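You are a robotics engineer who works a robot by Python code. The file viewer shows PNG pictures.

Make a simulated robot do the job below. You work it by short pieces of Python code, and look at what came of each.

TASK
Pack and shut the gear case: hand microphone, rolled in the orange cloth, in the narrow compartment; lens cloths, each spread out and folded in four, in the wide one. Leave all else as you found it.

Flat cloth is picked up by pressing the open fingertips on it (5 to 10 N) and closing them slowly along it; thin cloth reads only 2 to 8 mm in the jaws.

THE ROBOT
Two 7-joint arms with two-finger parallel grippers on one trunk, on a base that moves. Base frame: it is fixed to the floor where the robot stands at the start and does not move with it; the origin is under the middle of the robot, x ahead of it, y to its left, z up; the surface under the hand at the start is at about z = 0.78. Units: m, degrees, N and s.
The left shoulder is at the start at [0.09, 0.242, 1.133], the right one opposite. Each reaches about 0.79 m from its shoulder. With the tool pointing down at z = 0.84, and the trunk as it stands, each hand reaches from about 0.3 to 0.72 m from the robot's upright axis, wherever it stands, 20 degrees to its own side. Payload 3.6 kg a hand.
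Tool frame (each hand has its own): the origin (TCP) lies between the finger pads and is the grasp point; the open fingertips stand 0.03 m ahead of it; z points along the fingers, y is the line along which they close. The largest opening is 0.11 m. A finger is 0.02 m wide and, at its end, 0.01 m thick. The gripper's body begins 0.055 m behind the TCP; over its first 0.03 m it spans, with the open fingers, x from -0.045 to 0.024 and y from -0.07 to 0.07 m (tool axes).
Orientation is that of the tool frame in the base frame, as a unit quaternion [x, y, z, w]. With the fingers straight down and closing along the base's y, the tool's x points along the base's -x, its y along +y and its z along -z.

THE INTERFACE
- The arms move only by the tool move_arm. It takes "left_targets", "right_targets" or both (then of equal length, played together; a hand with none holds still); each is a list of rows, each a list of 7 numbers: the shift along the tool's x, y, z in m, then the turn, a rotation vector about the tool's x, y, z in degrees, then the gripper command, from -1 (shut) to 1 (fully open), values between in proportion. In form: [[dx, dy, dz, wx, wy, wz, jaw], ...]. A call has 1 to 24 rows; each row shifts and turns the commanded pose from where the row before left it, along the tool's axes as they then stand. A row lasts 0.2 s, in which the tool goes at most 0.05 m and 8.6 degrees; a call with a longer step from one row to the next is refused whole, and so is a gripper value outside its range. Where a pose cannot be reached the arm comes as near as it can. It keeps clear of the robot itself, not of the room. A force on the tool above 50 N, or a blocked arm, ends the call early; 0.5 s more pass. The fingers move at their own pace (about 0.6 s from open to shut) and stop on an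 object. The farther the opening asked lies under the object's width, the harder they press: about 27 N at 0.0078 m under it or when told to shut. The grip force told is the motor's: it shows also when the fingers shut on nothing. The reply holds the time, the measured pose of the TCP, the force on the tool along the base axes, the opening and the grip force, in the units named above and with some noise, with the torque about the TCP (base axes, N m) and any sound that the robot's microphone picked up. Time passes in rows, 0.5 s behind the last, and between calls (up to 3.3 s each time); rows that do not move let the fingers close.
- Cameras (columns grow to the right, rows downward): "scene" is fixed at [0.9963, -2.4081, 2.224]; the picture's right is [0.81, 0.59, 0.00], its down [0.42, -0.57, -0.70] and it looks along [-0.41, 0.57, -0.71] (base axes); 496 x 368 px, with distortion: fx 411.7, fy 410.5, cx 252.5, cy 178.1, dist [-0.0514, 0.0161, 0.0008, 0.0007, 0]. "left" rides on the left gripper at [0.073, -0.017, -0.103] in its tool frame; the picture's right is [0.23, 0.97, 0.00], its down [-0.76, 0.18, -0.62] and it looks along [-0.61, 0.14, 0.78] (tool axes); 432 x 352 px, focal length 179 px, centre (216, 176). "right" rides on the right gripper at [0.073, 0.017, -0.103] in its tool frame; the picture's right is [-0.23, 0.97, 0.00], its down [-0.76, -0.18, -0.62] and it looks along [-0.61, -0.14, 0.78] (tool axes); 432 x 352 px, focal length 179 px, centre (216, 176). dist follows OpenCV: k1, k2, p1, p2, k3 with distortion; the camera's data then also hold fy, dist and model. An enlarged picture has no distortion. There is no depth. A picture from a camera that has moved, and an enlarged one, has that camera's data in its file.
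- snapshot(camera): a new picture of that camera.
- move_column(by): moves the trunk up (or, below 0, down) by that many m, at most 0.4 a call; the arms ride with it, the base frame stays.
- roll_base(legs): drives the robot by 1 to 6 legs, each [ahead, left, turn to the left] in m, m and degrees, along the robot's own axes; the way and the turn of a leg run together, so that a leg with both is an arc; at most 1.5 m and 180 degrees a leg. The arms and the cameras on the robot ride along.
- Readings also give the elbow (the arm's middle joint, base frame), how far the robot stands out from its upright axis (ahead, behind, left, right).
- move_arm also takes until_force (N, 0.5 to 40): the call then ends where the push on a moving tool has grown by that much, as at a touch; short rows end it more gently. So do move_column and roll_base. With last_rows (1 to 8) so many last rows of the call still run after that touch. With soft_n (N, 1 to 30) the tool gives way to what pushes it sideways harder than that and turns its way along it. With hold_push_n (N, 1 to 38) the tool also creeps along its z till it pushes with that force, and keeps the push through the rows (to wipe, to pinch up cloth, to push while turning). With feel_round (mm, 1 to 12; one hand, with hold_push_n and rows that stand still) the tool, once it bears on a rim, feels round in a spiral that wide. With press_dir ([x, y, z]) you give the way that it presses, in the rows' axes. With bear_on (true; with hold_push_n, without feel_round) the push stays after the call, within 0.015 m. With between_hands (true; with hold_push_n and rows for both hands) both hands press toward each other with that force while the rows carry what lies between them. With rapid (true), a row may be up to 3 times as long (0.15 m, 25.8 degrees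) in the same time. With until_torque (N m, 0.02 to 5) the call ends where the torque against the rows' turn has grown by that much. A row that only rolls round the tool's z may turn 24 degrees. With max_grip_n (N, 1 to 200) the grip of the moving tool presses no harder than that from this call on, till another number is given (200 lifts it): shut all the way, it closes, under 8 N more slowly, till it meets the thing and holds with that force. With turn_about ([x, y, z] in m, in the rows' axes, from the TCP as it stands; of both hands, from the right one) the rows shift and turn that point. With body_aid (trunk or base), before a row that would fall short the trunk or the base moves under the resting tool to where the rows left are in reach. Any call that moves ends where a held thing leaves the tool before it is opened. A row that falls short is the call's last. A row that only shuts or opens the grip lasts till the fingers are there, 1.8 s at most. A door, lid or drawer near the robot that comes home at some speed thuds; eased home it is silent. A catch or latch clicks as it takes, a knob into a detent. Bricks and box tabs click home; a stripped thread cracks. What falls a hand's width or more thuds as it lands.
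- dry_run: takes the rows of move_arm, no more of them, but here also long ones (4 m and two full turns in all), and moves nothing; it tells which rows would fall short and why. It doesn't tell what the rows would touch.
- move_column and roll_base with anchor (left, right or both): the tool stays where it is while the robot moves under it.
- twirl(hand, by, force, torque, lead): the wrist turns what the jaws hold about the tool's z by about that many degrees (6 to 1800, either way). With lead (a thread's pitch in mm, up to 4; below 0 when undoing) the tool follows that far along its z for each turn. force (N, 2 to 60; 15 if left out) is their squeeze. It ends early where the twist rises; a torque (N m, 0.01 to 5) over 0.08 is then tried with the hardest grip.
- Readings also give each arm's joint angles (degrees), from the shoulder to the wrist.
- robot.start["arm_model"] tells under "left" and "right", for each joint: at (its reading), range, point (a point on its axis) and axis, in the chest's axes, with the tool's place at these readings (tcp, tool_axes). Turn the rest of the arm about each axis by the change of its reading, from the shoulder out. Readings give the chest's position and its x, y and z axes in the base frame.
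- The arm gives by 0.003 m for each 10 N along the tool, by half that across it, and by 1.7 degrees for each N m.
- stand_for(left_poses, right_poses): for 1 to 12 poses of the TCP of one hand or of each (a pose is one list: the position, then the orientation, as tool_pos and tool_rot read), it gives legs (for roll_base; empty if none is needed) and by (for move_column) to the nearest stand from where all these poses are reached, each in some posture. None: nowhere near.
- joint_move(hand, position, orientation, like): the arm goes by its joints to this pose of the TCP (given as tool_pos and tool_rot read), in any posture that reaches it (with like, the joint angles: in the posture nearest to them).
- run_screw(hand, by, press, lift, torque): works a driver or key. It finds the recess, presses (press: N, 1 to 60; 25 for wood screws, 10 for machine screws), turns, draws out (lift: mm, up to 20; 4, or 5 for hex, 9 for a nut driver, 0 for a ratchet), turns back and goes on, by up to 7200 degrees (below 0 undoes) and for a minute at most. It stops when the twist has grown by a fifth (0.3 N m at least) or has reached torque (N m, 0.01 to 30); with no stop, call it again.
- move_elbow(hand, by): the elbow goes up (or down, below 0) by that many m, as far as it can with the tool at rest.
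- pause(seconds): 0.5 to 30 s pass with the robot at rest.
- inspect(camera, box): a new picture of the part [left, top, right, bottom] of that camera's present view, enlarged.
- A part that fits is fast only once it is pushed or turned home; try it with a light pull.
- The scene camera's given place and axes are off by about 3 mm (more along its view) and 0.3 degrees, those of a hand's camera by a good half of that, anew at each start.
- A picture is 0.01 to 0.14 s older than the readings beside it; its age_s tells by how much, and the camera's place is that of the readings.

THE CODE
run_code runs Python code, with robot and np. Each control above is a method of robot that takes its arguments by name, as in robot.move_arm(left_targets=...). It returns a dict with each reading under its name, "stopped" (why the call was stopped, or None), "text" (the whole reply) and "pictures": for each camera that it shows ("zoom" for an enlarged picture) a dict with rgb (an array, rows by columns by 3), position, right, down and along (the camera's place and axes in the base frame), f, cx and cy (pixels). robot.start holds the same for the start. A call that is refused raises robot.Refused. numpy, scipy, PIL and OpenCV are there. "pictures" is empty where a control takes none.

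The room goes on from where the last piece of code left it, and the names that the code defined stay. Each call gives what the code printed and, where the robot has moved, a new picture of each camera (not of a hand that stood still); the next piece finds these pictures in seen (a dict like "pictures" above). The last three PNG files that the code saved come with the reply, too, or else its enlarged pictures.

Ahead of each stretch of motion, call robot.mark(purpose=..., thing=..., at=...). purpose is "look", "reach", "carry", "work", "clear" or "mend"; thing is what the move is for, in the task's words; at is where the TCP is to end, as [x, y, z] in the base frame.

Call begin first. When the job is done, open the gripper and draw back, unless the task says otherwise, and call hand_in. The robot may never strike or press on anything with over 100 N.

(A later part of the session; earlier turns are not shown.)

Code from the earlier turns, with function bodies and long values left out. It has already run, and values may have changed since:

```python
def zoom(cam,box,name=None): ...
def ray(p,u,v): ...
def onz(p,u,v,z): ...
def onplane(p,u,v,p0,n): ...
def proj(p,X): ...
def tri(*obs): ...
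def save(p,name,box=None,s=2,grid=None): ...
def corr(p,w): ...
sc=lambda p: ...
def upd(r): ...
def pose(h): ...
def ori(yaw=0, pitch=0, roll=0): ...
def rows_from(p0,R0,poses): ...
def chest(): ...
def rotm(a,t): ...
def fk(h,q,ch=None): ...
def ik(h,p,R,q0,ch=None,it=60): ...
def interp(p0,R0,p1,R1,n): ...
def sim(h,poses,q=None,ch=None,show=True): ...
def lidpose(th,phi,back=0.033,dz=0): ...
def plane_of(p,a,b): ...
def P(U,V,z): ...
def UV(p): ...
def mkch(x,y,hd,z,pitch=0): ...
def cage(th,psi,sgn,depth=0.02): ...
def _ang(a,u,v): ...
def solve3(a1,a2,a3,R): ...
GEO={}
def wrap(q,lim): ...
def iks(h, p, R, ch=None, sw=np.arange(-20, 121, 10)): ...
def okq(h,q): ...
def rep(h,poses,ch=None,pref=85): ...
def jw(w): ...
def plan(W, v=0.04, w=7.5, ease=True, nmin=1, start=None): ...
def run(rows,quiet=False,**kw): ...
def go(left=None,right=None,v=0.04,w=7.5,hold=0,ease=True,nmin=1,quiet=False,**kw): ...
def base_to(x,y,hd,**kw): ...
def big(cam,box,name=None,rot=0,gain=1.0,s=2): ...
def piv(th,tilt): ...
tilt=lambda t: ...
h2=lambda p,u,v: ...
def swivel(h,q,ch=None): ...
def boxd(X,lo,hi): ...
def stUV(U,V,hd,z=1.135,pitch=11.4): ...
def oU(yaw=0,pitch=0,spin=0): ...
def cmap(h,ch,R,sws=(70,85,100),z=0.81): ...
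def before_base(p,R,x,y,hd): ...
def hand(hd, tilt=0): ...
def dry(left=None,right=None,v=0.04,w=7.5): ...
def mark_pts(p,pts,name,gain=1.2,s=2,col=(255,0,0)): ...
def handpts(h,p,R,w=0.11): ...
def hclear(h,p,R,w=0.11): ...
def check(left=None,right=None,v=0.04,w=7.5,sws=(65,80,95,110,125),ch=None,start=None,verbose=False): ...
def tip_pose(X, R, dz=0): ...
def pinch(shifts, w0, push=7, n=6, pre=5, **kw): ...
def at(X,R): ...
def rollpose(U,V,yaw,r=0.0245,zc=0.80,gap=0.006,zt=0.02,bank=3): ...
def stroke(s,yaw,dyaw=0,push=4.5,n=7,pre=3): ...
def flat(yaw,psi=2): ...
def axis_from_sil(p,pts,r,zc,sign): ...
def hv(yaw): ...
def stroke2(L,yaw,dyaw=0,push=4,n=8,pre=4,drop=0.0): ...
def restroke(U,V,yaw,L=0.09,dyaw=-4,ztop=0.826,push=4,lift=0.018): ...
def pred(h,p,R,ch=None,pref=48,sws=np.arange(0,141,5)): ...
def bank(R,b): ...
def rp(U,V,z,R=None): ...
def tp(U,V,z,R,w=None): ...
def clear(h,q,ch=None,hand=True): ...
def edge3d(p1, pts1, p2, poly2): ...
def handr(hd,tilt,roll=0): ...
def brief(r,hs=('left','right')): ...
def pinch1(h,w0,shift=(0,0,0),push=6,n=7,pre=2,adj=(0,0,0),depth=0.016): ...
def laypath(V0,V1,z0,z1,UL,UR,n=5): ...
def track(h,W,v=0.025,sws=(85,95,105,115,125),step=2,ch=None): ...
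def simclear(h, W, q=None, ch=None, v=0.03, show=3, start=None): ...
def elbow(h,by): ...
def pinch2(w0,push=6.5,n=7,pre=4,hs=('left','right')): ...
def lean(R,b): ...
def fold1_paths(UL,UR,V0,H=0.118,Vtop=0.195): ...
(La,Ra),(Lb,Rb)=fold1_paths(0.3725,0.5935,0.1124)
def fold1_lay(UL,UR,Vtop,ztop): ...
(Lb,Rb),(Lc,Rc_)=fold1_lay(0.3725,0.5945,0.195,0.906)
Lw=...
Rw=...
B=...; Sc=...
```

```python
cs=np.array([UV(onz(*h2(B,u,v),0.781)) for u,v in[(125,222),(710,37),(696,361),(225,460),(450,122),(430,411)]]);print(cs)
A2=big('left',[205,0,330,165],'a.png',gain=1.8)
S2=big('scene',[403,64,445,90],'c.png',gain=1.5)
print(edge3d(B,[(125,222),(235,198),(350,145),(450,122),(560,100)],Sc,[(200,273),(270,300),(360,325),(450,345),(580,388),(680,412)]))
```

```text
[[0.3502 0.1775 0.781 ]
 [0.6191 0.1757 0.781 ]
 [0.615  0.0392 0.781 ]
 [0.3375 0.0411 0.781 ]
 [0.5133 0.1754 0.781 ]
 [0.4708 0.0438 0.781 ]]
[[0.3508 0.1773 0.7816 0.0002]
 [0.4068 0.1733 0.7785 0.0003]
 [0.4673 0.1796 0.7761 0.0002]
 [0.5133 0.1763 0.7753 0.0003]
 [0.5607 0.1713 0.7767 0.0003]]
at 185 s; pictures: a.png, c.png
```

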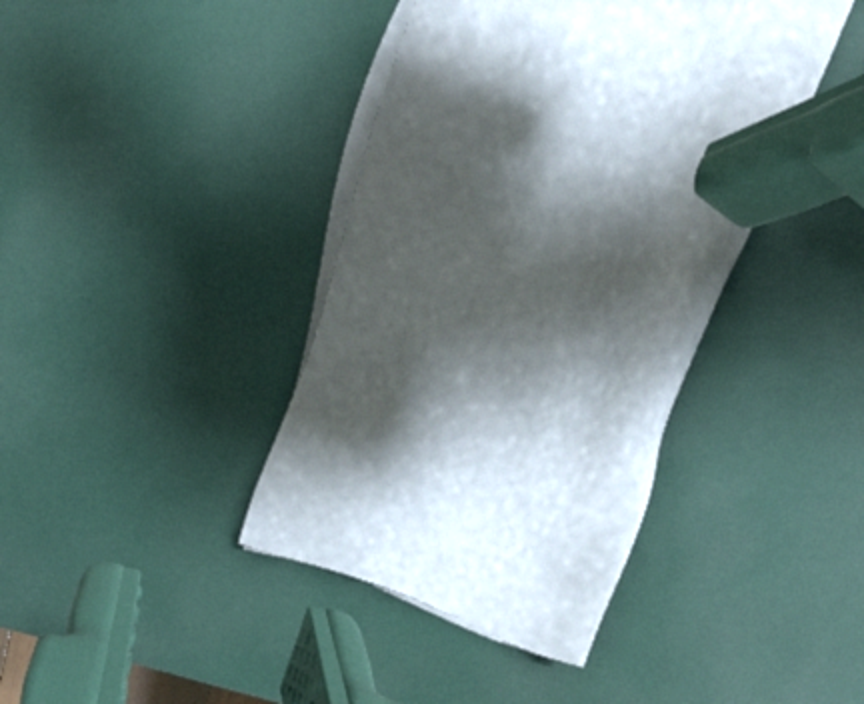

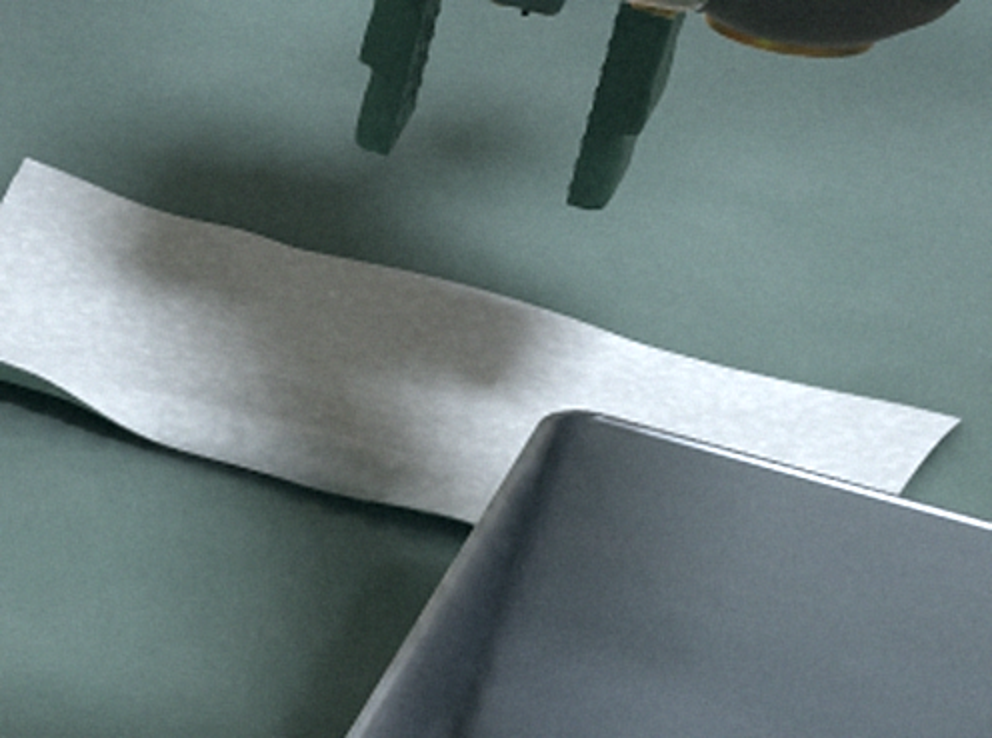

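```python
R2=hand(89,14);g2=P(0.481,0.101,0.7795)
Rw=[(tip_pose(g2,R2,0.02),R2,jw(0.046)),(tip_pose(g2,R2,0.003),R2,jw(0.046))]
if dry(right=Rw):
    r=go(right=Rw,v=0.022,quiet=True)
    r=pinch2(0.046,push=7.5,n=8,hs=('right',))
    A=big('left',[200,0,400,165],'a.png',gain=1.6)
    B=big('right',[40,0,400,240],'b.png',gain=1.5)
    Sc=big('scene',[395,58,455,98],'c.png',gain=1.4)
```

```text
right tip [0.4806 0.11   0.7813] F [-0.8, 0.0, 7.7] w 0.002 g 26.0 q [  92   18 -104   97 -128   73    8] elb [ 0.569 -0.208  1.076]
at 191 s; pictures: scene, right, a.png, b.png, c.png
```

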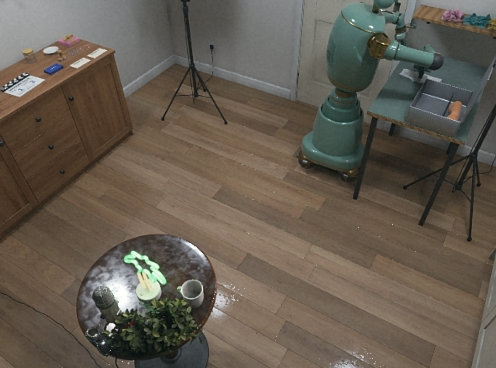

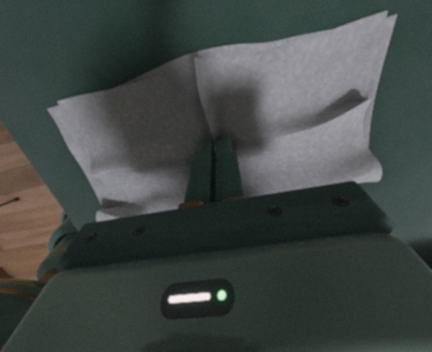

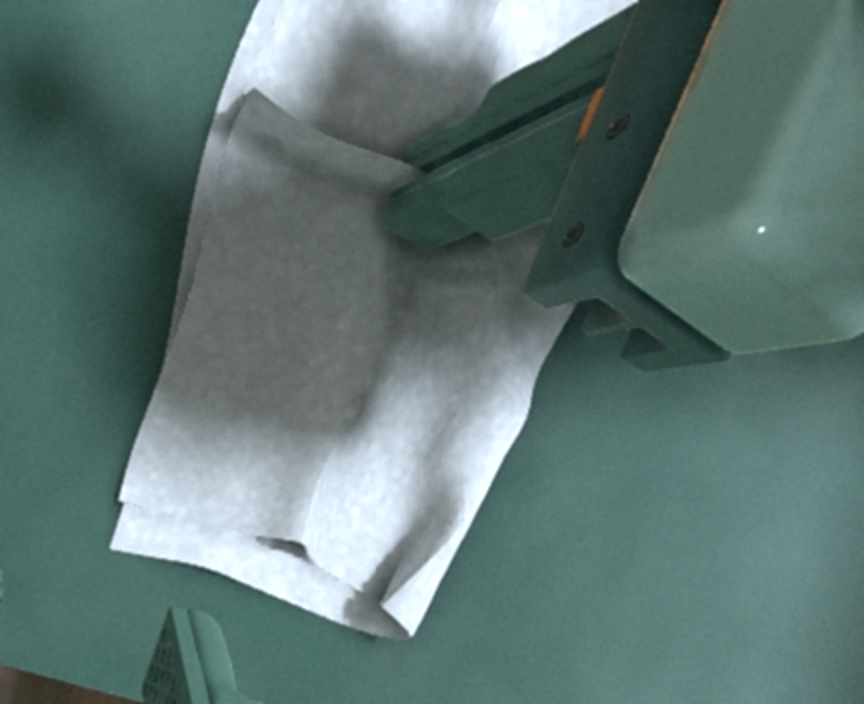

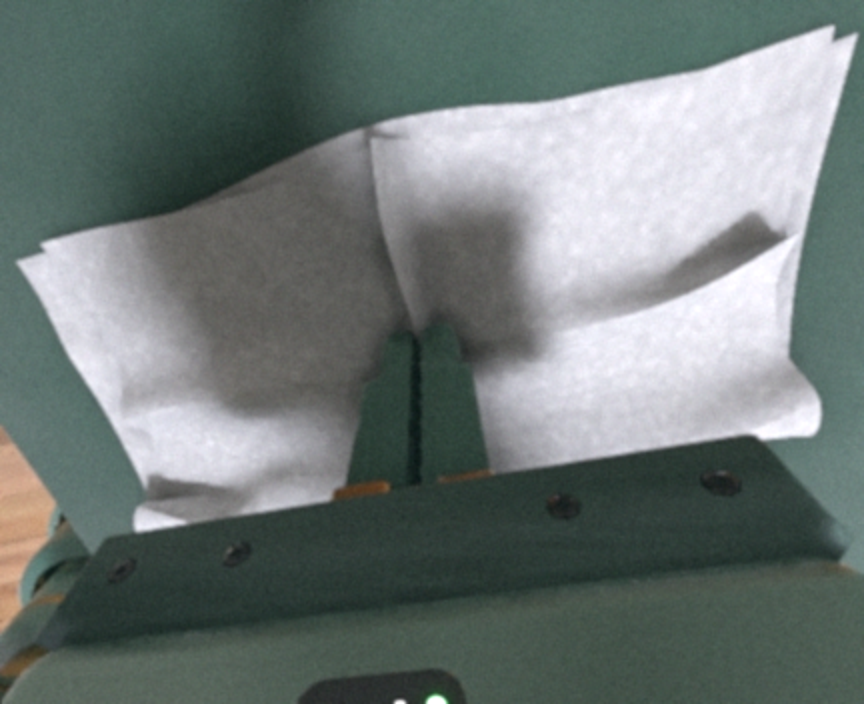

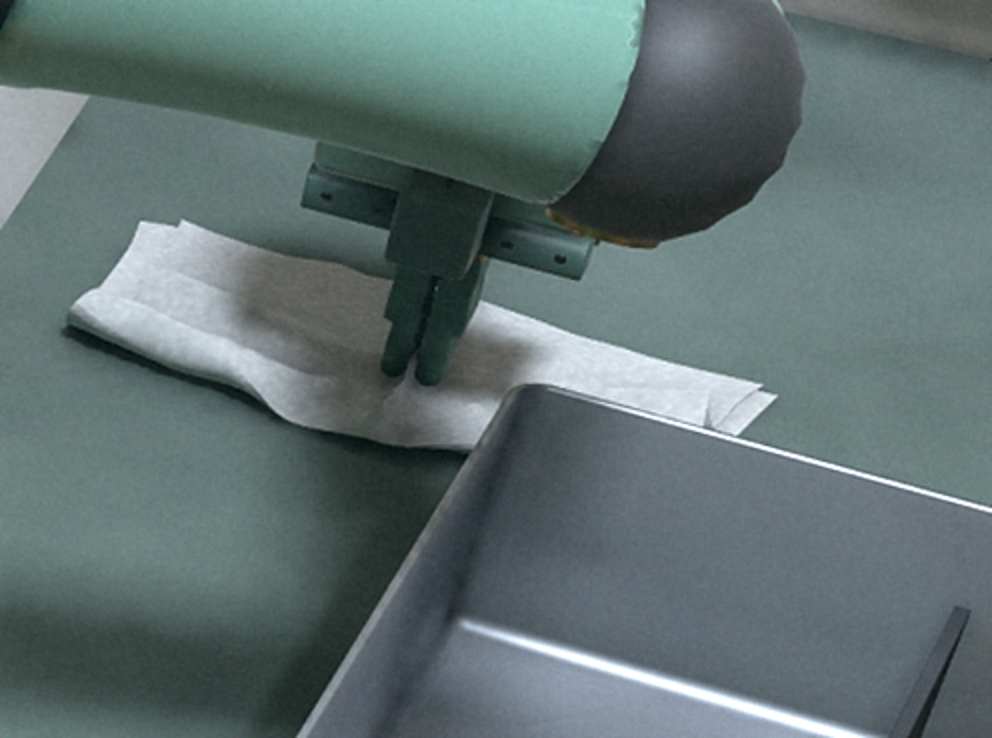

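```python
import inspect as _I
p1=big('scene',[390,45,465,105],'s1.png')
p2=big('right',[60,40,372,352],'r1.png')
p3=big('left',[0,0,432,352],'l1.png')
print(pose('right'),pose('left'))
```

```text
(array([0.4696, 0.145 , 0.8104]), Rotation.from_matrix(array([[-0.07  ,  0.9973, -0.0214],
                            [ 0.9675,  0.0731,  0.2421],
                            [ 0.2431, -0.0038, -0.97  ]]))) (array([0.2997, 0.2167, 0.9273]), Rotation.from_matrix(array([[ 0.8977,  0.1708,  0.4062],
                            [ 0.1565, -0.9853,  0.0684],
                            [ 0.4119,  0.0022, -0.9112]])))
at 191 s; pictures: s1.png, r1.png, l1.png
```

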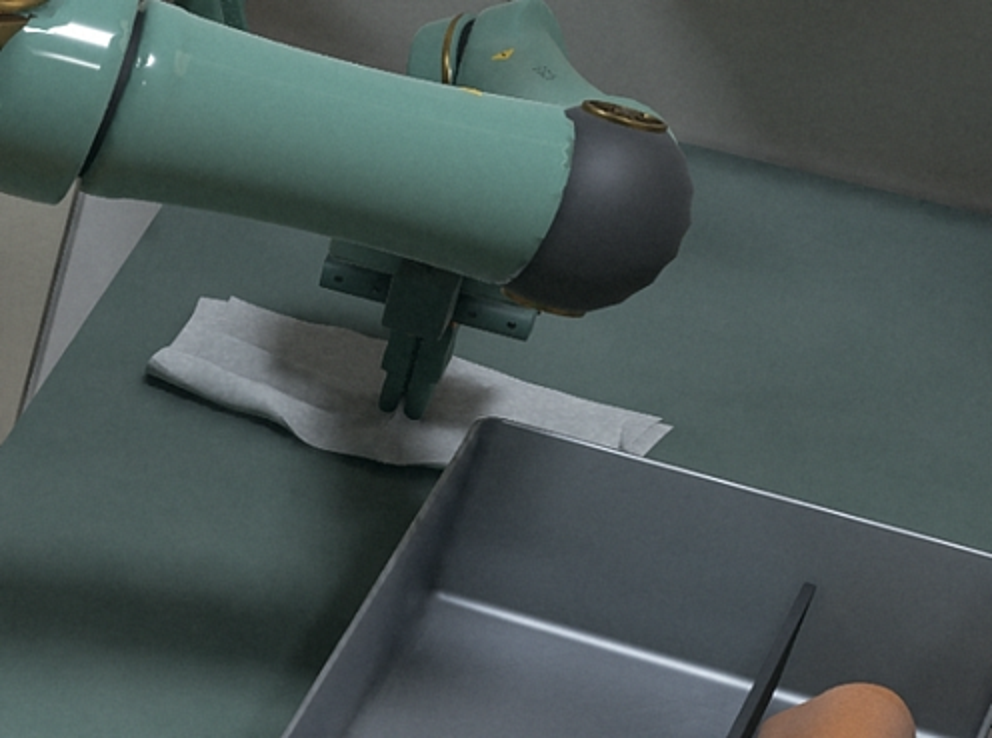

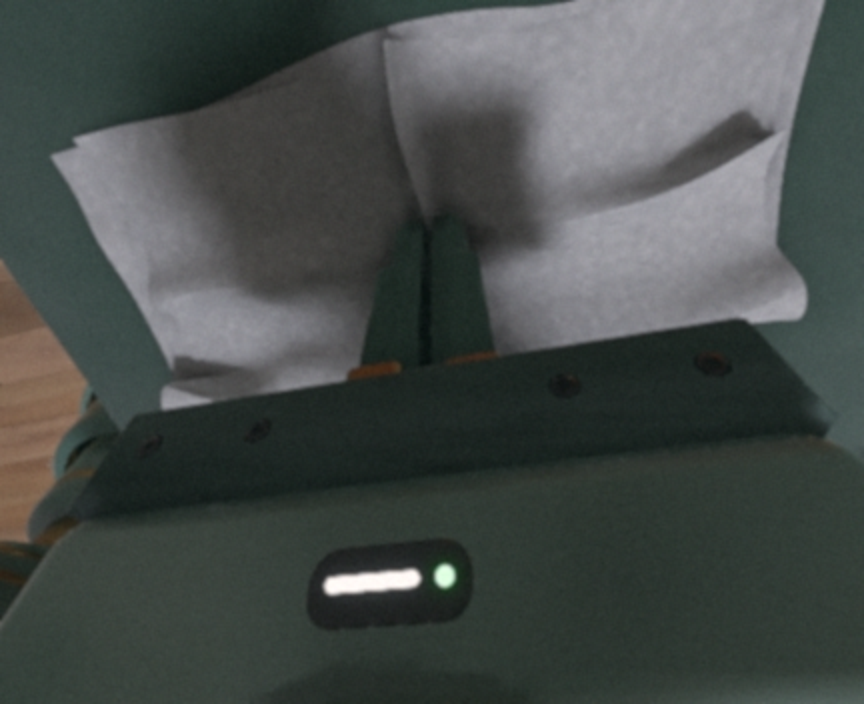

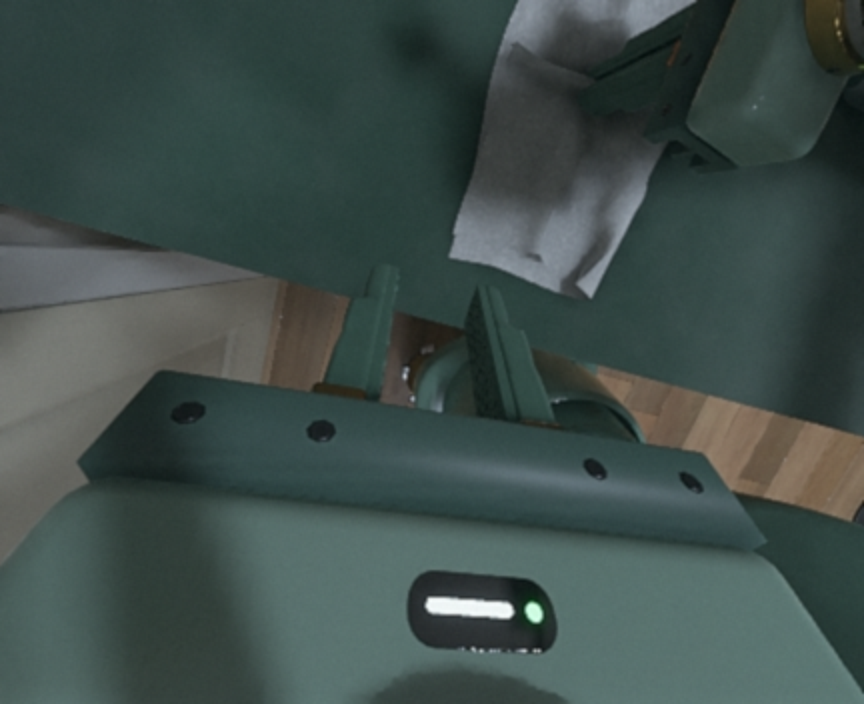

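```python
for n,(u,v) in dict(lowL=(200,298),topL=(232,297),spineL=(148,368),lowR=(672,426),topR=(660,415),xx=(622,425)).items():
    print('scene',n,np.round(UV(onz(*h2(p1,u,v),0.779)),3))
for n,(u,v) in dict(lowL=(53,155),topL=(75,140),spineL=(163,390),spineR=(806,305),midR_low=(790,130),midR_top=(770,130),ridge_end=(388,35)).items():
    print('right',n,np.round(UV(onz(*h2(p2,u,v),0.779)),3))
for n,(u,v) in dict(cornerOpen=(451,258),cornerSpine=(592,297),wr=(538,258),ridge=(515,45)).items():
    print('left',n,np.round(UV(onz(*h2(p3,u,v),0.779)),3))
pa=big('right',[60,20,216,200],'ra.png',gain=1.3)
pb=big('right',[216,0,400,190],'rb.png',gain=1.3)
pc=big('left',[200,0,360,160],'lb.png',gain=1.3)
```

```text
scene lowL [0.35  0.167 0.779]
scene topL [0.365 0.177 0.779]
scene spineL [0.347 0.078 0.779]
scene lowR [0.611 0.161 0.779]
scene topR [0.603 0.169 0.779]
scene xx [0.588 0.148 0.779]
right lowL [0.353 0.172 0.779]
right topL [0.364 0.174 0.779]
right spineL [0.339 0.067 0.779]
right spineR [0.616 0.053 0.779]
right midR_low [0.603 0.12  0.779]
right midR_top [0.597 0.121 0.779]
right ridge_end [0.483 0.177 0.779]
left cornerOpen [0.351 0.17  0.779]
left cornerSpine [0.355 0.052 0.779]
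left wr [0.37  0.106 0.779]
left ridge [0.492 0.17  0.779]
at 191 s; pictures: ra.png, rb.png, lb.png
```

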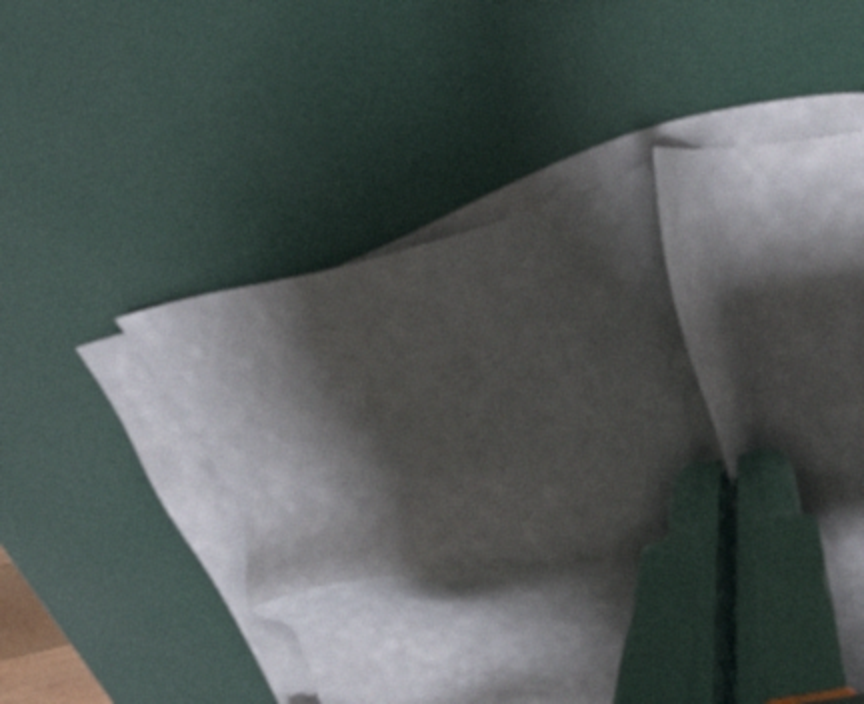

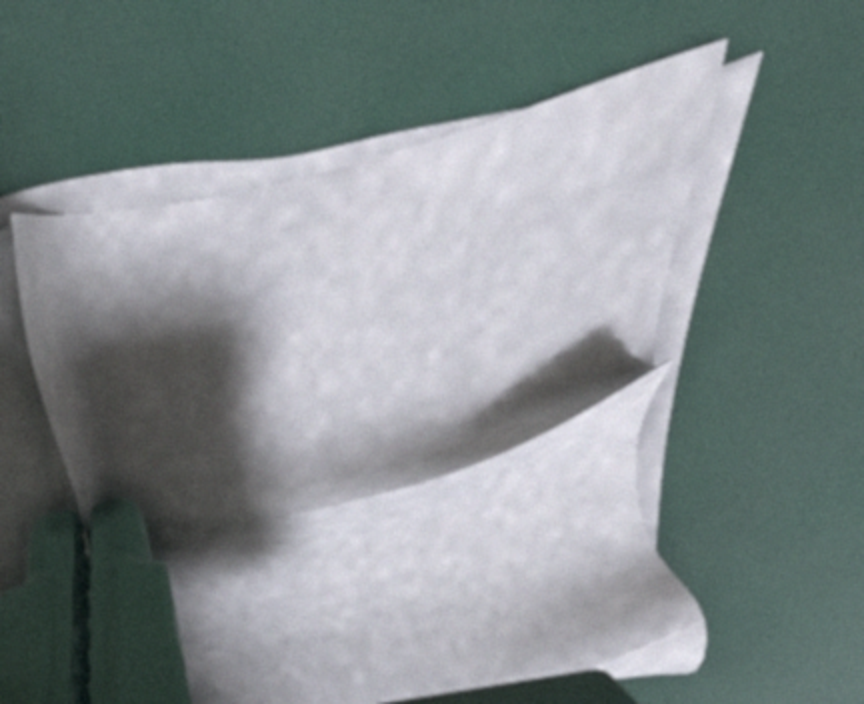

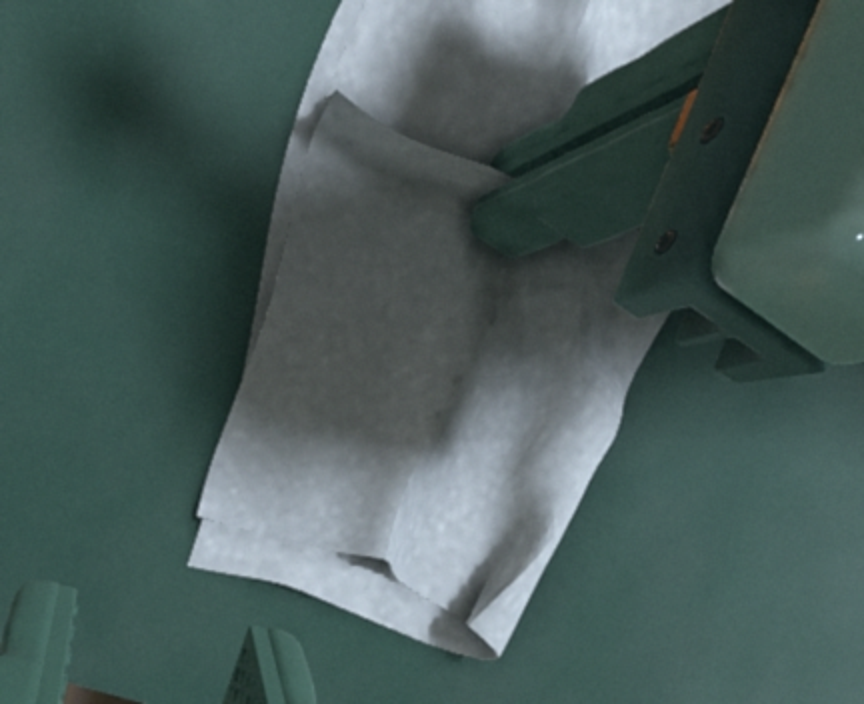

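```python
print(GEO['left']['d'][[0,-1]])
def both(U,Vc,z,t=15,b=17,s=0.05,yl=0,yr=0):
    return tp(U,Vc+s,z,lean(hand(yl,t),-b),0),tp(U,Vc-s,z,lean(hand(yr,t),b),0)
for st in [(0.07,-0.16,33),(0.07,-0.16,15),(0.07,-0.16,0),(0.07,-0.23,0)]:
    ch=stUV(*st);print('stance',st)
    L=[];Rr=[]
    for U,Vc,z in [(0.48,0.11,0.78),(0.48,0.11,0.93),(0.52,-0.05,1.03),(0.56,-0.235,1.03),(0.56,-0.235,0.92),(0.69,-0.235,0.79)]:
        a,b=both(U,Vc,z);L.append(a);Rr.append(b)
    rep('left',L,ch,60);rep('right',Rr,ch,60)
```

```text
[0.2419 0.6028]
stance (0.07, -0.16, 33)
[0.472 0.168 0.808] d=0.454 sw 0..140 @60 q=[  56   22  -53   94   90 -101 -127] elbUV=[0.15 0.29 0.93]
[0.472 0.168 0.958] d=0.429 sw 40..140 @60 q=[  70   21  -47  101  114 -126 -104] elbUV=[0.19 0.31 0.99]
[0.512 0.008 1.058] d=0.461 sw 60..140 @80 q=[  86   -3  -52   91  119 -132  -80] elbUV=[0.29 0.22 1.07]
[ 0.552 -0.177  1.058] d=0.544 NONE
[ 0.552 -0.177  0.948] d=0.534 NONE
[ 0.682 -0.177  0.818] d=0.669 NONE
[0.472 0.052 0.808] d=0.374 sw 105..140 @135 q=[ 107   15 -125  115 -146   69  131] elbUV=[ 0.57 -0.19  1.14]
[0.472 0.052 0.958] d=0.343 sw 100..140 @115 q=[ 104   25  -92  122 -143  102  101] elbUV=[ 0.58 -0.24  1.14]
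[ 0.512 -0.108  1.058] d=0.260 sw 70..140 @70 q=[  82   48  -42  140 -158  151   54] elbUV=[ 0.58 -0.38  1.08]
[ 0.552 -0.293  1.058] d=0.250 sw 10..95 @60 q=[ 64 117 -36 142 -95  80  47] elbUV=[ 0.36 -0.6   1.23]
[ 0.552 -0.293  0.948] d=0.228 NONE
[ 0.682 -0.293  0.818] d=0.383 sw 25..130 @60 q=[  -4   71    3  112 -135   74   36] elbUV=[ 0.44 -0.56  1.03]
stance (0.07, -0.16, 15)
[0.472 0.168 0.808] d=0.381 sw 0..140 @60 q=[  42   49  -43  113   91  -92 -120] elbUV=[0.16 0.35 0.95]
[0.472 0.168 0.958] d=0.351 sw 30..135 @60 q=[  64   54  -44  120  117 -110 -101] elbUV=[0.2  0.37 1.03]
[0.512 0.008 1.058] d=0.383 sw 65..140 @70 q=[  81   19  -45  112  131 -142  -59] elbUV=[0.35 0.25 1.05]
[ 0.552 -0.177  1.058] d=0.475 sw 60..140 @110 q=[ 103   -3  -73   87  114 -105  -70] elbUV=[0.41 0.14 1.15]
[ 0.552 -0.177  0.948] d=0.464 sw 40..140 @90 q=[  82   -3  -71   91   95 -108  -73] elbUV=[0.39 0.13 1.04]
[ 0.682 -0.177  0.818] d=0.597 NONE
[0.472 0.052 0.808] d=0.445 sw 100..140 @125 q=[  94   -1 -110   96 -144   76  104] elbUV=[ 0.51 -0.26  1.08]
[0.472 0.052 0.958] d=0.420 sw 100..140 @120 q=[ 102    3  -90  103 -140   98   89] elbUV=[ 0.52 -0.28  1.13]
[ 0.512 -0.108  1.058] d=0.335 sw 90..140 @100 q=[  99   30  -66  124 -142  122   65] elbUV=[ 0.53 -0.42  1.13]
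[ 0.552 -0.293  1.058] d=0.301 sw 40..130 @60 q=[  87   67  -51  131 -127  115   42] elbUV=[ 0.43 -0.6   1.11]
[ 0.552 -0.293  0.948] d=0.284 sw 45..140 @60 q=[  51   63  -34  135 -144  110   40] elbUV=[ 0.4  -0.6   1.03]
[ 0.682 -0.293  0.818] d=0.436 sw 40..140 @60 q=[  52   51  -47   99 -144   86   27] elbUV=[ 0.43 -0.55  0.98]
stance (0.07, -0.16, 0)
[0.472 0.168 0.808] d=0.332 sw 0..140 @60 q=[   4   66   -9  124   89  -81 -121] elbUV=[0.17 0.36 1.  ]
[0.472 0.168 0.958] d=0.298 sw 20..125 @60 q=[  14   82    2  132  116  -92 -109] elbUV=[0.19 0.39 1.09]
[0.512 0.008 1.058] d=0.320 sw 50..140 @60 q=[  78   42  -39  127  137 -138  -52] elbUV=[0.39 0.28 1.05]
[ 0.552 -0.177  1.058] d=0.412 sw 70..140 @80 q=[  85    9  -52  105  121 -141  -42] elbUV=[0.46 0.11 1.06]
[ 0.552 -0.177  0.948] d=0.399 sw 45..140 @60 q=[  62    6  -48  108   99 -141  -54] elbUV=[0.42 0.09 0.95]
[ 0.682 -0.177  0.818] d=0.533 sw 5..140 @60 q=[  66    3  -55   67   72  -93 -102] elbUV=[0.42 0.08 0.96]
[0.472 0.052 0.808] d=0.500 sw 100..140 @105 q=[  77  -15  -95   79 -156   86   76] elbUV=[ 0.43 -0.29  1.01]
[0.472 0.052 0.958] d=0.478 sw 100..140 @110 q=[  93  -16  -82   86 -150  104   70] elbUV=[ 0.45 -0.29  1.09]
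[ 0.512 -0.108  1.058] d=0.399 sw 95..140 @105 q=[  99   10  -68  108 -143  118   56] elbUV=[ 0.47 -0.43  1.13]
[ 0.552 -0.293  1.058] d=0.361 sw 60..140 @75 q=[  89   40  -54  118 -139  122   32] elbUV=[ 0.41 -0.58  1.09]
[ 0.552 -0.293  0.948] d=0.347 sw 60..140 @75 q=[  75   43  -60  121 -144  107   38] elbUV=[ 0.39 -0.6   1.04]
[ 0.682 -0.293  0.818] d=0.495 sw 50..140 @70 q=[  69   29  -64   81 -142   84   22] elbUV=[ 0.41 -0.53  0.99]
stance (0.07, -0.23, 0)
[0.472 0.168 0.808] d=0.367 sw 0..130 @60 q=[ -10   69    7  116   98  -76 -137] elbUV=[0.15 0.31 1.02]
[0.472 0.168 0.958] d=0.336 sw 10..110 @60 q=[ 126   97 -113  123  122  -86 -127] elbUV=[0.15 0.32 1.12]
[0.512 0.008 1.058] d=0.323 sw 35..130 @60 q=[  86   63  -51  126  132 -114  -79] elbUV=[0.32 0.28 1.11]
[ 0.552 -0.177  1.058] d=0.382 sw 65..140 @75 q=[  83   21  -49  113  126 -140  -46] elbUV=[0.45 0.1  1.06]
[ 0.552 -0.177  0.948] d=0.368 sw 45..140 @60 q=[  62   19  -46  116  104 -137  -58] elbUV=[0.41 0.09 0.96]
[ 0.682 -0.177  0.818] d=0.510 sw 0..140 @60 q=[  64   14  -54   76   77  -94 -104] elbUV=[0.42 0.07 0.96]
[0.472 0.052 0.808] d=0.558 NONE
[0.472 0.052 0.958] d=0.538 NONE
[ 0.512 -0.108  1.058] d=0.444 sw 95..140 @110 q=[ 101   -1  -71   96 -143  115   59] elbUV=[ 0.47 -0.44  1.14]
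[ 0.552 -0.293  1.058] d=0.378 sw 75..140 @85 q=[  91   28  -58  114 -144  124   38] elbUV=[ 0.45 -0.6   1.09]
[ 0.552 -0.293  0.948] d=0.364 sw 70..140 @90 q=[  86   34  -74  117 -141  100   51] elbUV=[ 0.43 -0.62  1.07]
[ 0.682 -0.293  0.818] d=0.508 sw 55..140 @75 q=[  72   20  -69   76 -144   83   29] elbUV=[ 0.43 -0.55  0.99]
at 191 s; pictures: none, as the robot has not moved
```

```python
pa=big('scene',[270,0,496,200],'a.png',gain=1.2)
pb=big('scene',[320,110,440,210],'b.png',gain=1.5)
print(robot.start['stands out'],robot.start['robot x, y, heading'])
for n,X in dict(axis=P(0.07,-0.16,0),leg=P(0.35,-0.39,0)).items(): print(n,np.round(np.array(proj(pb,X))*2))
```

```text
[0.57, 0.27, 0.44, 0.57] [-0.0032, -0.0015, -0.1]
axis [142. 414.]
leg [310. 647.]
at 191 s; pictures: a.png, b.png
```

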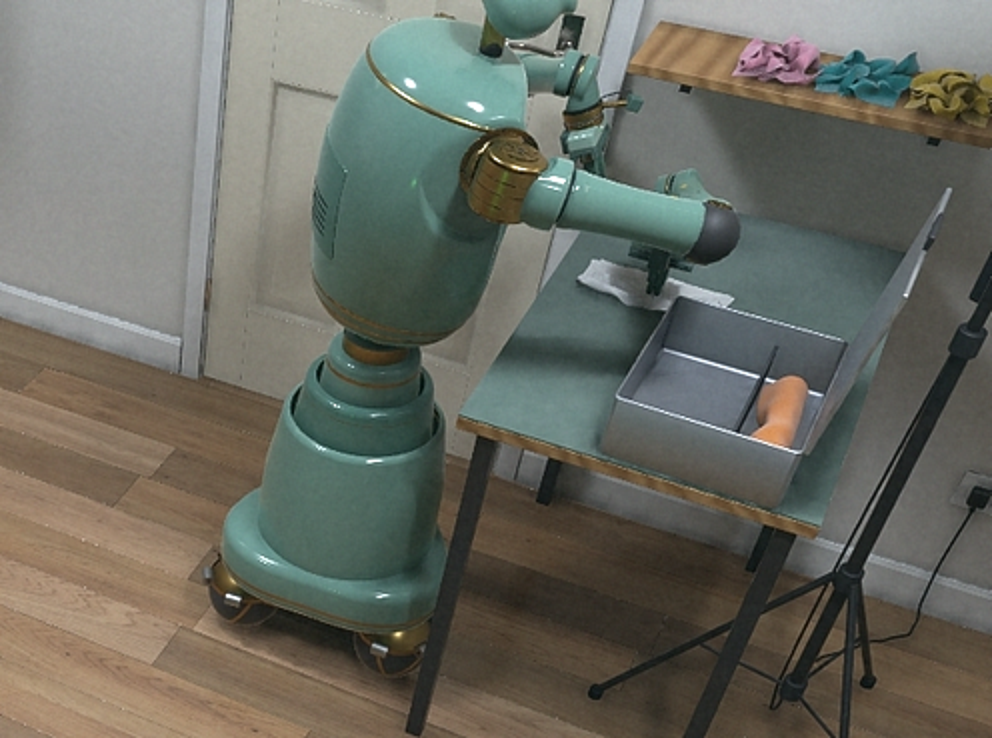

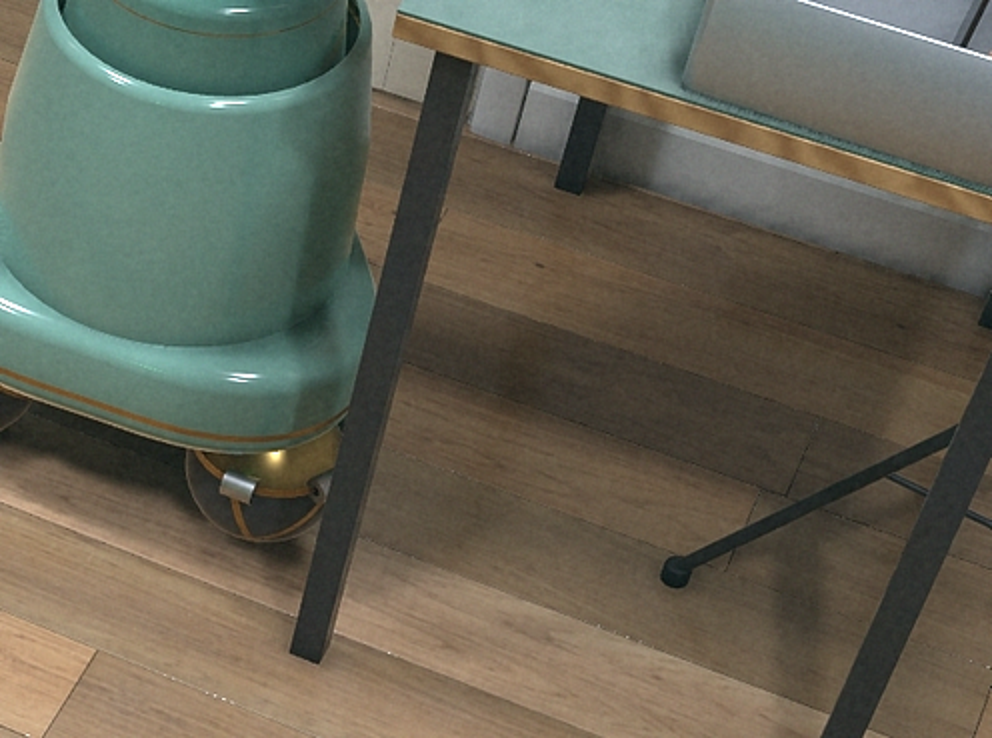

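```python
def bothB(U,Vc,z,t=15,b=17,s=0.05,yl=0,tr=20,br=10,w=(0,0)):
    return tp(U,Vc+s,z,lean(hand(yl,t),-b),w[0]),tp(U,Vc-s,z,bank(hand(90,tr),br),w[1])
def apart(a,b,wl=0.003,wr=0.003): return np.linalg.norm(handpts2('left',a[0],a[1],wl)[:,None]-handpts2('right',b[0],b[1],wr)[None],axis=-1).min()
def handpts2(h,p,R,w=0.11,rail=0.058):
    s=-1 if h=='left' else 1;g=lambda a,b,n:np.linspace(a,b,n)
    L=[[x,y*(w/2+0.012),z] for x in(-0.01,0.01) for y in(-1,1) for z in(0.03,0,-0.03)]
    L+=[[x,y,z] for x in g(-0.045,0.024,6) for y in g(-rail,rail,9) for z in(-0.055,-0.07,-0.085)]
    L+=[[x,y,z] for x in g(-0.06,0.035,6) for y in g(-0.045,0.045,6) for z in(-0.1,-0.125,-0.15,-0.18)]
    L+=[[0.073+x,s*0.017+y,-0.103+z] for x in(-0.018,0,0.022) for y in(-0.018,0,0.018) for z in(-0.025,-0.005,0.012)]
    return np.array(p)+R.apply(np.array(L))
for st in [(0.07,-0.16,8),(0.07,-0.16,0),(0.07,-0.2,5)]:
    ch=stUV(*st);print('stance',st)
    L=[];Rr=[]
    for U,Vc,z in [(0.56,-0.243,1.03),(0.56,-0.243,0.92),(0.625,-0.243,0.855),(0.69,-0.243,0.79)]:
        a,b=bothB(U,Vc,z);L.append(a);Rr.append(b)
    rep('left',L,ch,60);rep('right',Rr,ch,60)
for a,b in zip(L,Rr): print(round(apart(a,b),3),np.round(hclear('left',a[0],a[1],0.02),3),np.round(hclear('right',b[0],b[1],0.02),3))
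a=tp(0.48,0.168,0.78,hand(0,15),0.031);
for t in (20,25,30,35):
    b=tp(0.48,0.06,0.78,hand(90,t),0);print(t,apart(a,b,0.031))
```

```text
stance (0.07, -0.16, 8)
[ 0.552 -0.185  1.058] d=0.450 sw 70..140 @85 q=[  88   -2  -55   95  114 -134  -54] elbUV=[0.43 0.1  1.07]
[ 0.552 -0.185  0.948] d=0.438 sw 30..140 @70 q=[  69   -1  -57   98   93 -128  -64] elbUV=[0.4  0.1  0.98]
[ 0.617 -0.185  0.883] d=0.500 sw 25..140 @70 q=[  70   -2  -61   79   80 -105  -87] elbUV=[0.4  0.09 0.98]
[ 0.682 -0.185  0.818] d=0.571 sw 25..140 @85 q=[  79   -8  -76   49   84  -77 -110] elbUV=[0.42 0.06 1.02]
[ 0.555 -0.303  1.058] d=0.347 sw 40..135 @60 q=[  84   54  -47  121 -128  120  -61] elbUV=[ 0.42 -0.6   1.09]
[ 0.555 -0.303  0.948] d=0.331 sw 45..140 @60 q=[  60   54  -42  125 -139  111  -62] elbUV=[ 0.39 -0.6   1.02]
[ 0.62  -0.303  0.883] d=0.403 sw 40..135 @60 q=[  59   48  -47  107 -141  100  -69] elbUV=[ 0.4  -0.58  0.99]
[ 0.685 -0.303  0.818] d=0.481 sw 35..130 @60 q=[  61   40  -52   85 -138   89  -77] elbUV=[ 0.42 -0.54  0.98]
stance (0.07, -0.16, 0)
[ 0.552 -0.185  1.058] d=0.416 sw 70..140 @80 q=[  85    7  -52  104  120 -142  -42] elbUV=[0.47 0.1  1.06]
[ 0.552 -0.185  0.948] d=0.403 sw 45..140 @60 q=[  63    5  -48  107   98 -141  -54] elbUV=[0.42 0.08 0.95]
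[ 0.617 -0.185  0.883] d=0.465 sw 10..140 @60 q=[  63    6  -52   90   80 -115  -81] elbUV=[0.42 0.09 0.95]
[ 0.682 -0.185  0.818] d=0.536 sw 5..140 @60 q=[  66    2  -55   66   71  -93 -102] elbUV=[0.43 0.07 0.96]
[ 0.555 -0.303  1.058] d=0.379 sw 55..140 @65 q=[  84   39  -47  113 -138  127  -69] elbUV=[ 0.41 -0.58  1.07]
[ 0.555 -0.303  0.948] d=0.365 sw 50..140 @65 q=[  68   42  -50  117 -142  113  -66] elbUV=[ 0.38 -0.59  1.01]
[ 0.62  -0.303  0.883] d=0.436 sw 50..140 @65 q=[  67   36  -55   99 -141  101  -72] elbUV=[ 0.39 -0.57  1.  ]
[ 0.685 -0.303  0.818] d=0.513 sw 40..140 @60 q=[  66   26  -54   74 -142   92  -84] elbUV=[ 0.41 -0.52  0.98]
stance (0.07, -0.2, 5)
[ 0.552 -0.185  1.058] d=0.418 sw 70..140 @80 q=[  85    8  -52  103  120 -139  -49] elbUV=[0.44 0.09 1.06]
[ 0.552 -0.185  0.948] d=0.406 sw 45..140 @60 q=[  63    5  -48  107   99 -139  -60] elbUV=[0.39 0.08 0.95]
[ 0.617 -0.185  0.883] d=0.471 sw 10..140 @60 q=[  64    5  -52   89   81 -114  -86] elbUV=[0.4  0.08 0.95]
[ 0.682 -0.185  0.818] d=0.543 sw 5..140 @60 q=[  67    0  -55   63   72  -92 -108] elbUV=[0.41 0.05 0.97]
[ 0.555 -0.303  1.058] d=0.363 sw 55..140 @65 q=[  83   40  -46  117 -140  129  -63] elbUV=[ 0.44 -0.59  1.07]
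[ 0.555 -0.303  0.948] d=0.349 sw 55..135 @70 q=[  71   45  -55  121 -140  108  -55] elbUV=[ 0.41 -0.62  1.03]
[ 0.62  -0.303  0.883] d=0.419 sw 50..140 @65 q=[  65   39  -54  103 -143  101  -66] elbUV=[ 0.41 -0.59  0.99]
[ 0.685 -0.303  0.818] d=0.497 sw 45..140 @60 q=[  64   30  -54   80 -144   92  -77] elbUV=[ 0.43 -0.55  0.97]
0.036 [0.39  0.135 0.227 0.302 0.592] [0.548 0.136 0.223 0.306 0.745]
0.036 [0.394 0.027 0.212 0.192 0.592] [0.542 0.026 0.208 0.196 0.745]
0.036 [0.409 0.025 0.139 0.127 0.592] [0.547 0.02  0.134 0.131 0.745]
0.036 [0.424 0.009 0.065 0.062 0.592] [0.559 0.    0.068 0.066 0.745]
20 0.01906659800874041
25 0.029911056556233336
30 0.04207137492363762
35 0.05508409437295877
at 191 s; pictures: none, as the robot has not moved
```

```python
def apartpath(L,Rr,v=0.04,w=7.5,start=None):
    rows,PO=plan({'left':L,'right':Rr},v,w,start=start)
    d=[apart(a,b,(a[2]+1)*.055,(b[2]+1)*.055) for a,b in zip(PO['left'],PO['right'])];print('apart',np.round(d,3));return min(d)
Rw=[tp(0.481,0.107,0.800,hand(89,16),0.046),tp(0.481,0.085,0.812,hand(90,21),0.044),tp(0.481,0.060,0.808,hand(90,26),0.040)]
Lw=[tp(0.37,0.195,0.875,hand(3,22),0.032),tp(0.43,0.195,0.84,hand(1,18),0.034),tp(0.48,0.19,0.812,hand(0,15),0.034)]
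apartpath(Lw,Rw,v=0.025);q=simclear('left',Lw,show=2);print(dry(Lw,Rw,v=0.025))
```

```text
apart [0.092 0.079 0.073 0.064 0.062 0.058 0.046 0.045 0.05 ]
   0 [0.33 0.19 0.92] err0.000 sw71 clr26 [  59   46  -53  140   97 -121  -91] [0.06 0.37 0.99]
   2 [0.38 0.2  0.89] err0.000 sw69 clr34 [  59   37  -55  126   93 -121 -100] [0.09 0.35 0.97]
   4 [0.43 0.19 0.86] err0.000 sw66 clr38 [  60   28  -56  111   89 -119 -108] [0.13 0.32 0.95]
   6 [0.47 0.19 0.84] err0.000 sw65 clr54 [  61   21  -57   99   86 -117 -115] [0.17 0.3  0.95]
left min clearance 26 mm max err 0.000 end swivel 65
True
at 191 s; pictures: scene
```

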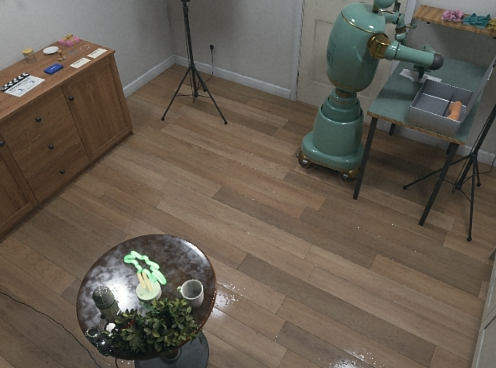

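```python
robot.mark(purpose='mend',thing='grey lens cloth',at=[float(x) for x in pose('right')[0]])
_,R=pose('right')
rows=[[0,0,0,0,0,0,jw(0.046*(k+1)/5)] for k in range(5)]
r=run({'right':rows},hold_push_n=5,press_dir=[float(x) for x in R.inv().apply([0,0,-1])])
robot.mark(purpose='reach',thing='grey lens cloth',at=[float(x) for x in Rw[-1][0]])
if dry(Lw,Rw,v=0.025): go(Lw,Rw,v=0.025)
p1=big('scene',[390,45,465,105],'s1.png')
p2=big('right',[60,20,372,274],'r1.png',gain=1.3)
p3=big('left',[60,20,372,274],'l1.png',gain=1.3)
```

```text
right tip [0.4812 0.1099 0.7815] F [1.0, 0.1, 3.4] w 0.0459 g 0.1 q [  93   18 -104   97 -128   73    8] elb [ 0.568 -0.206  1.077] 
  left tip [0.4798 0.1897 0.8111] F [-0.7, 0.2, 0.0] w 0.0342 g 0.0 q [  61   21  -56   99   86 -118 -114] elb [0.166 0.297 0.948] clr 0.055
  right tip [0.4813 0.0602 0.8068] F [-0.5, -0.3, -0.1] w 0.0406 g 0.1 q [  90   35 -102  117 -139   65   16] elb [ 0.586 -0.298  1.073]
at 196 s; pictures: scene, right, left, s1.png, r1.png, l1.png
```

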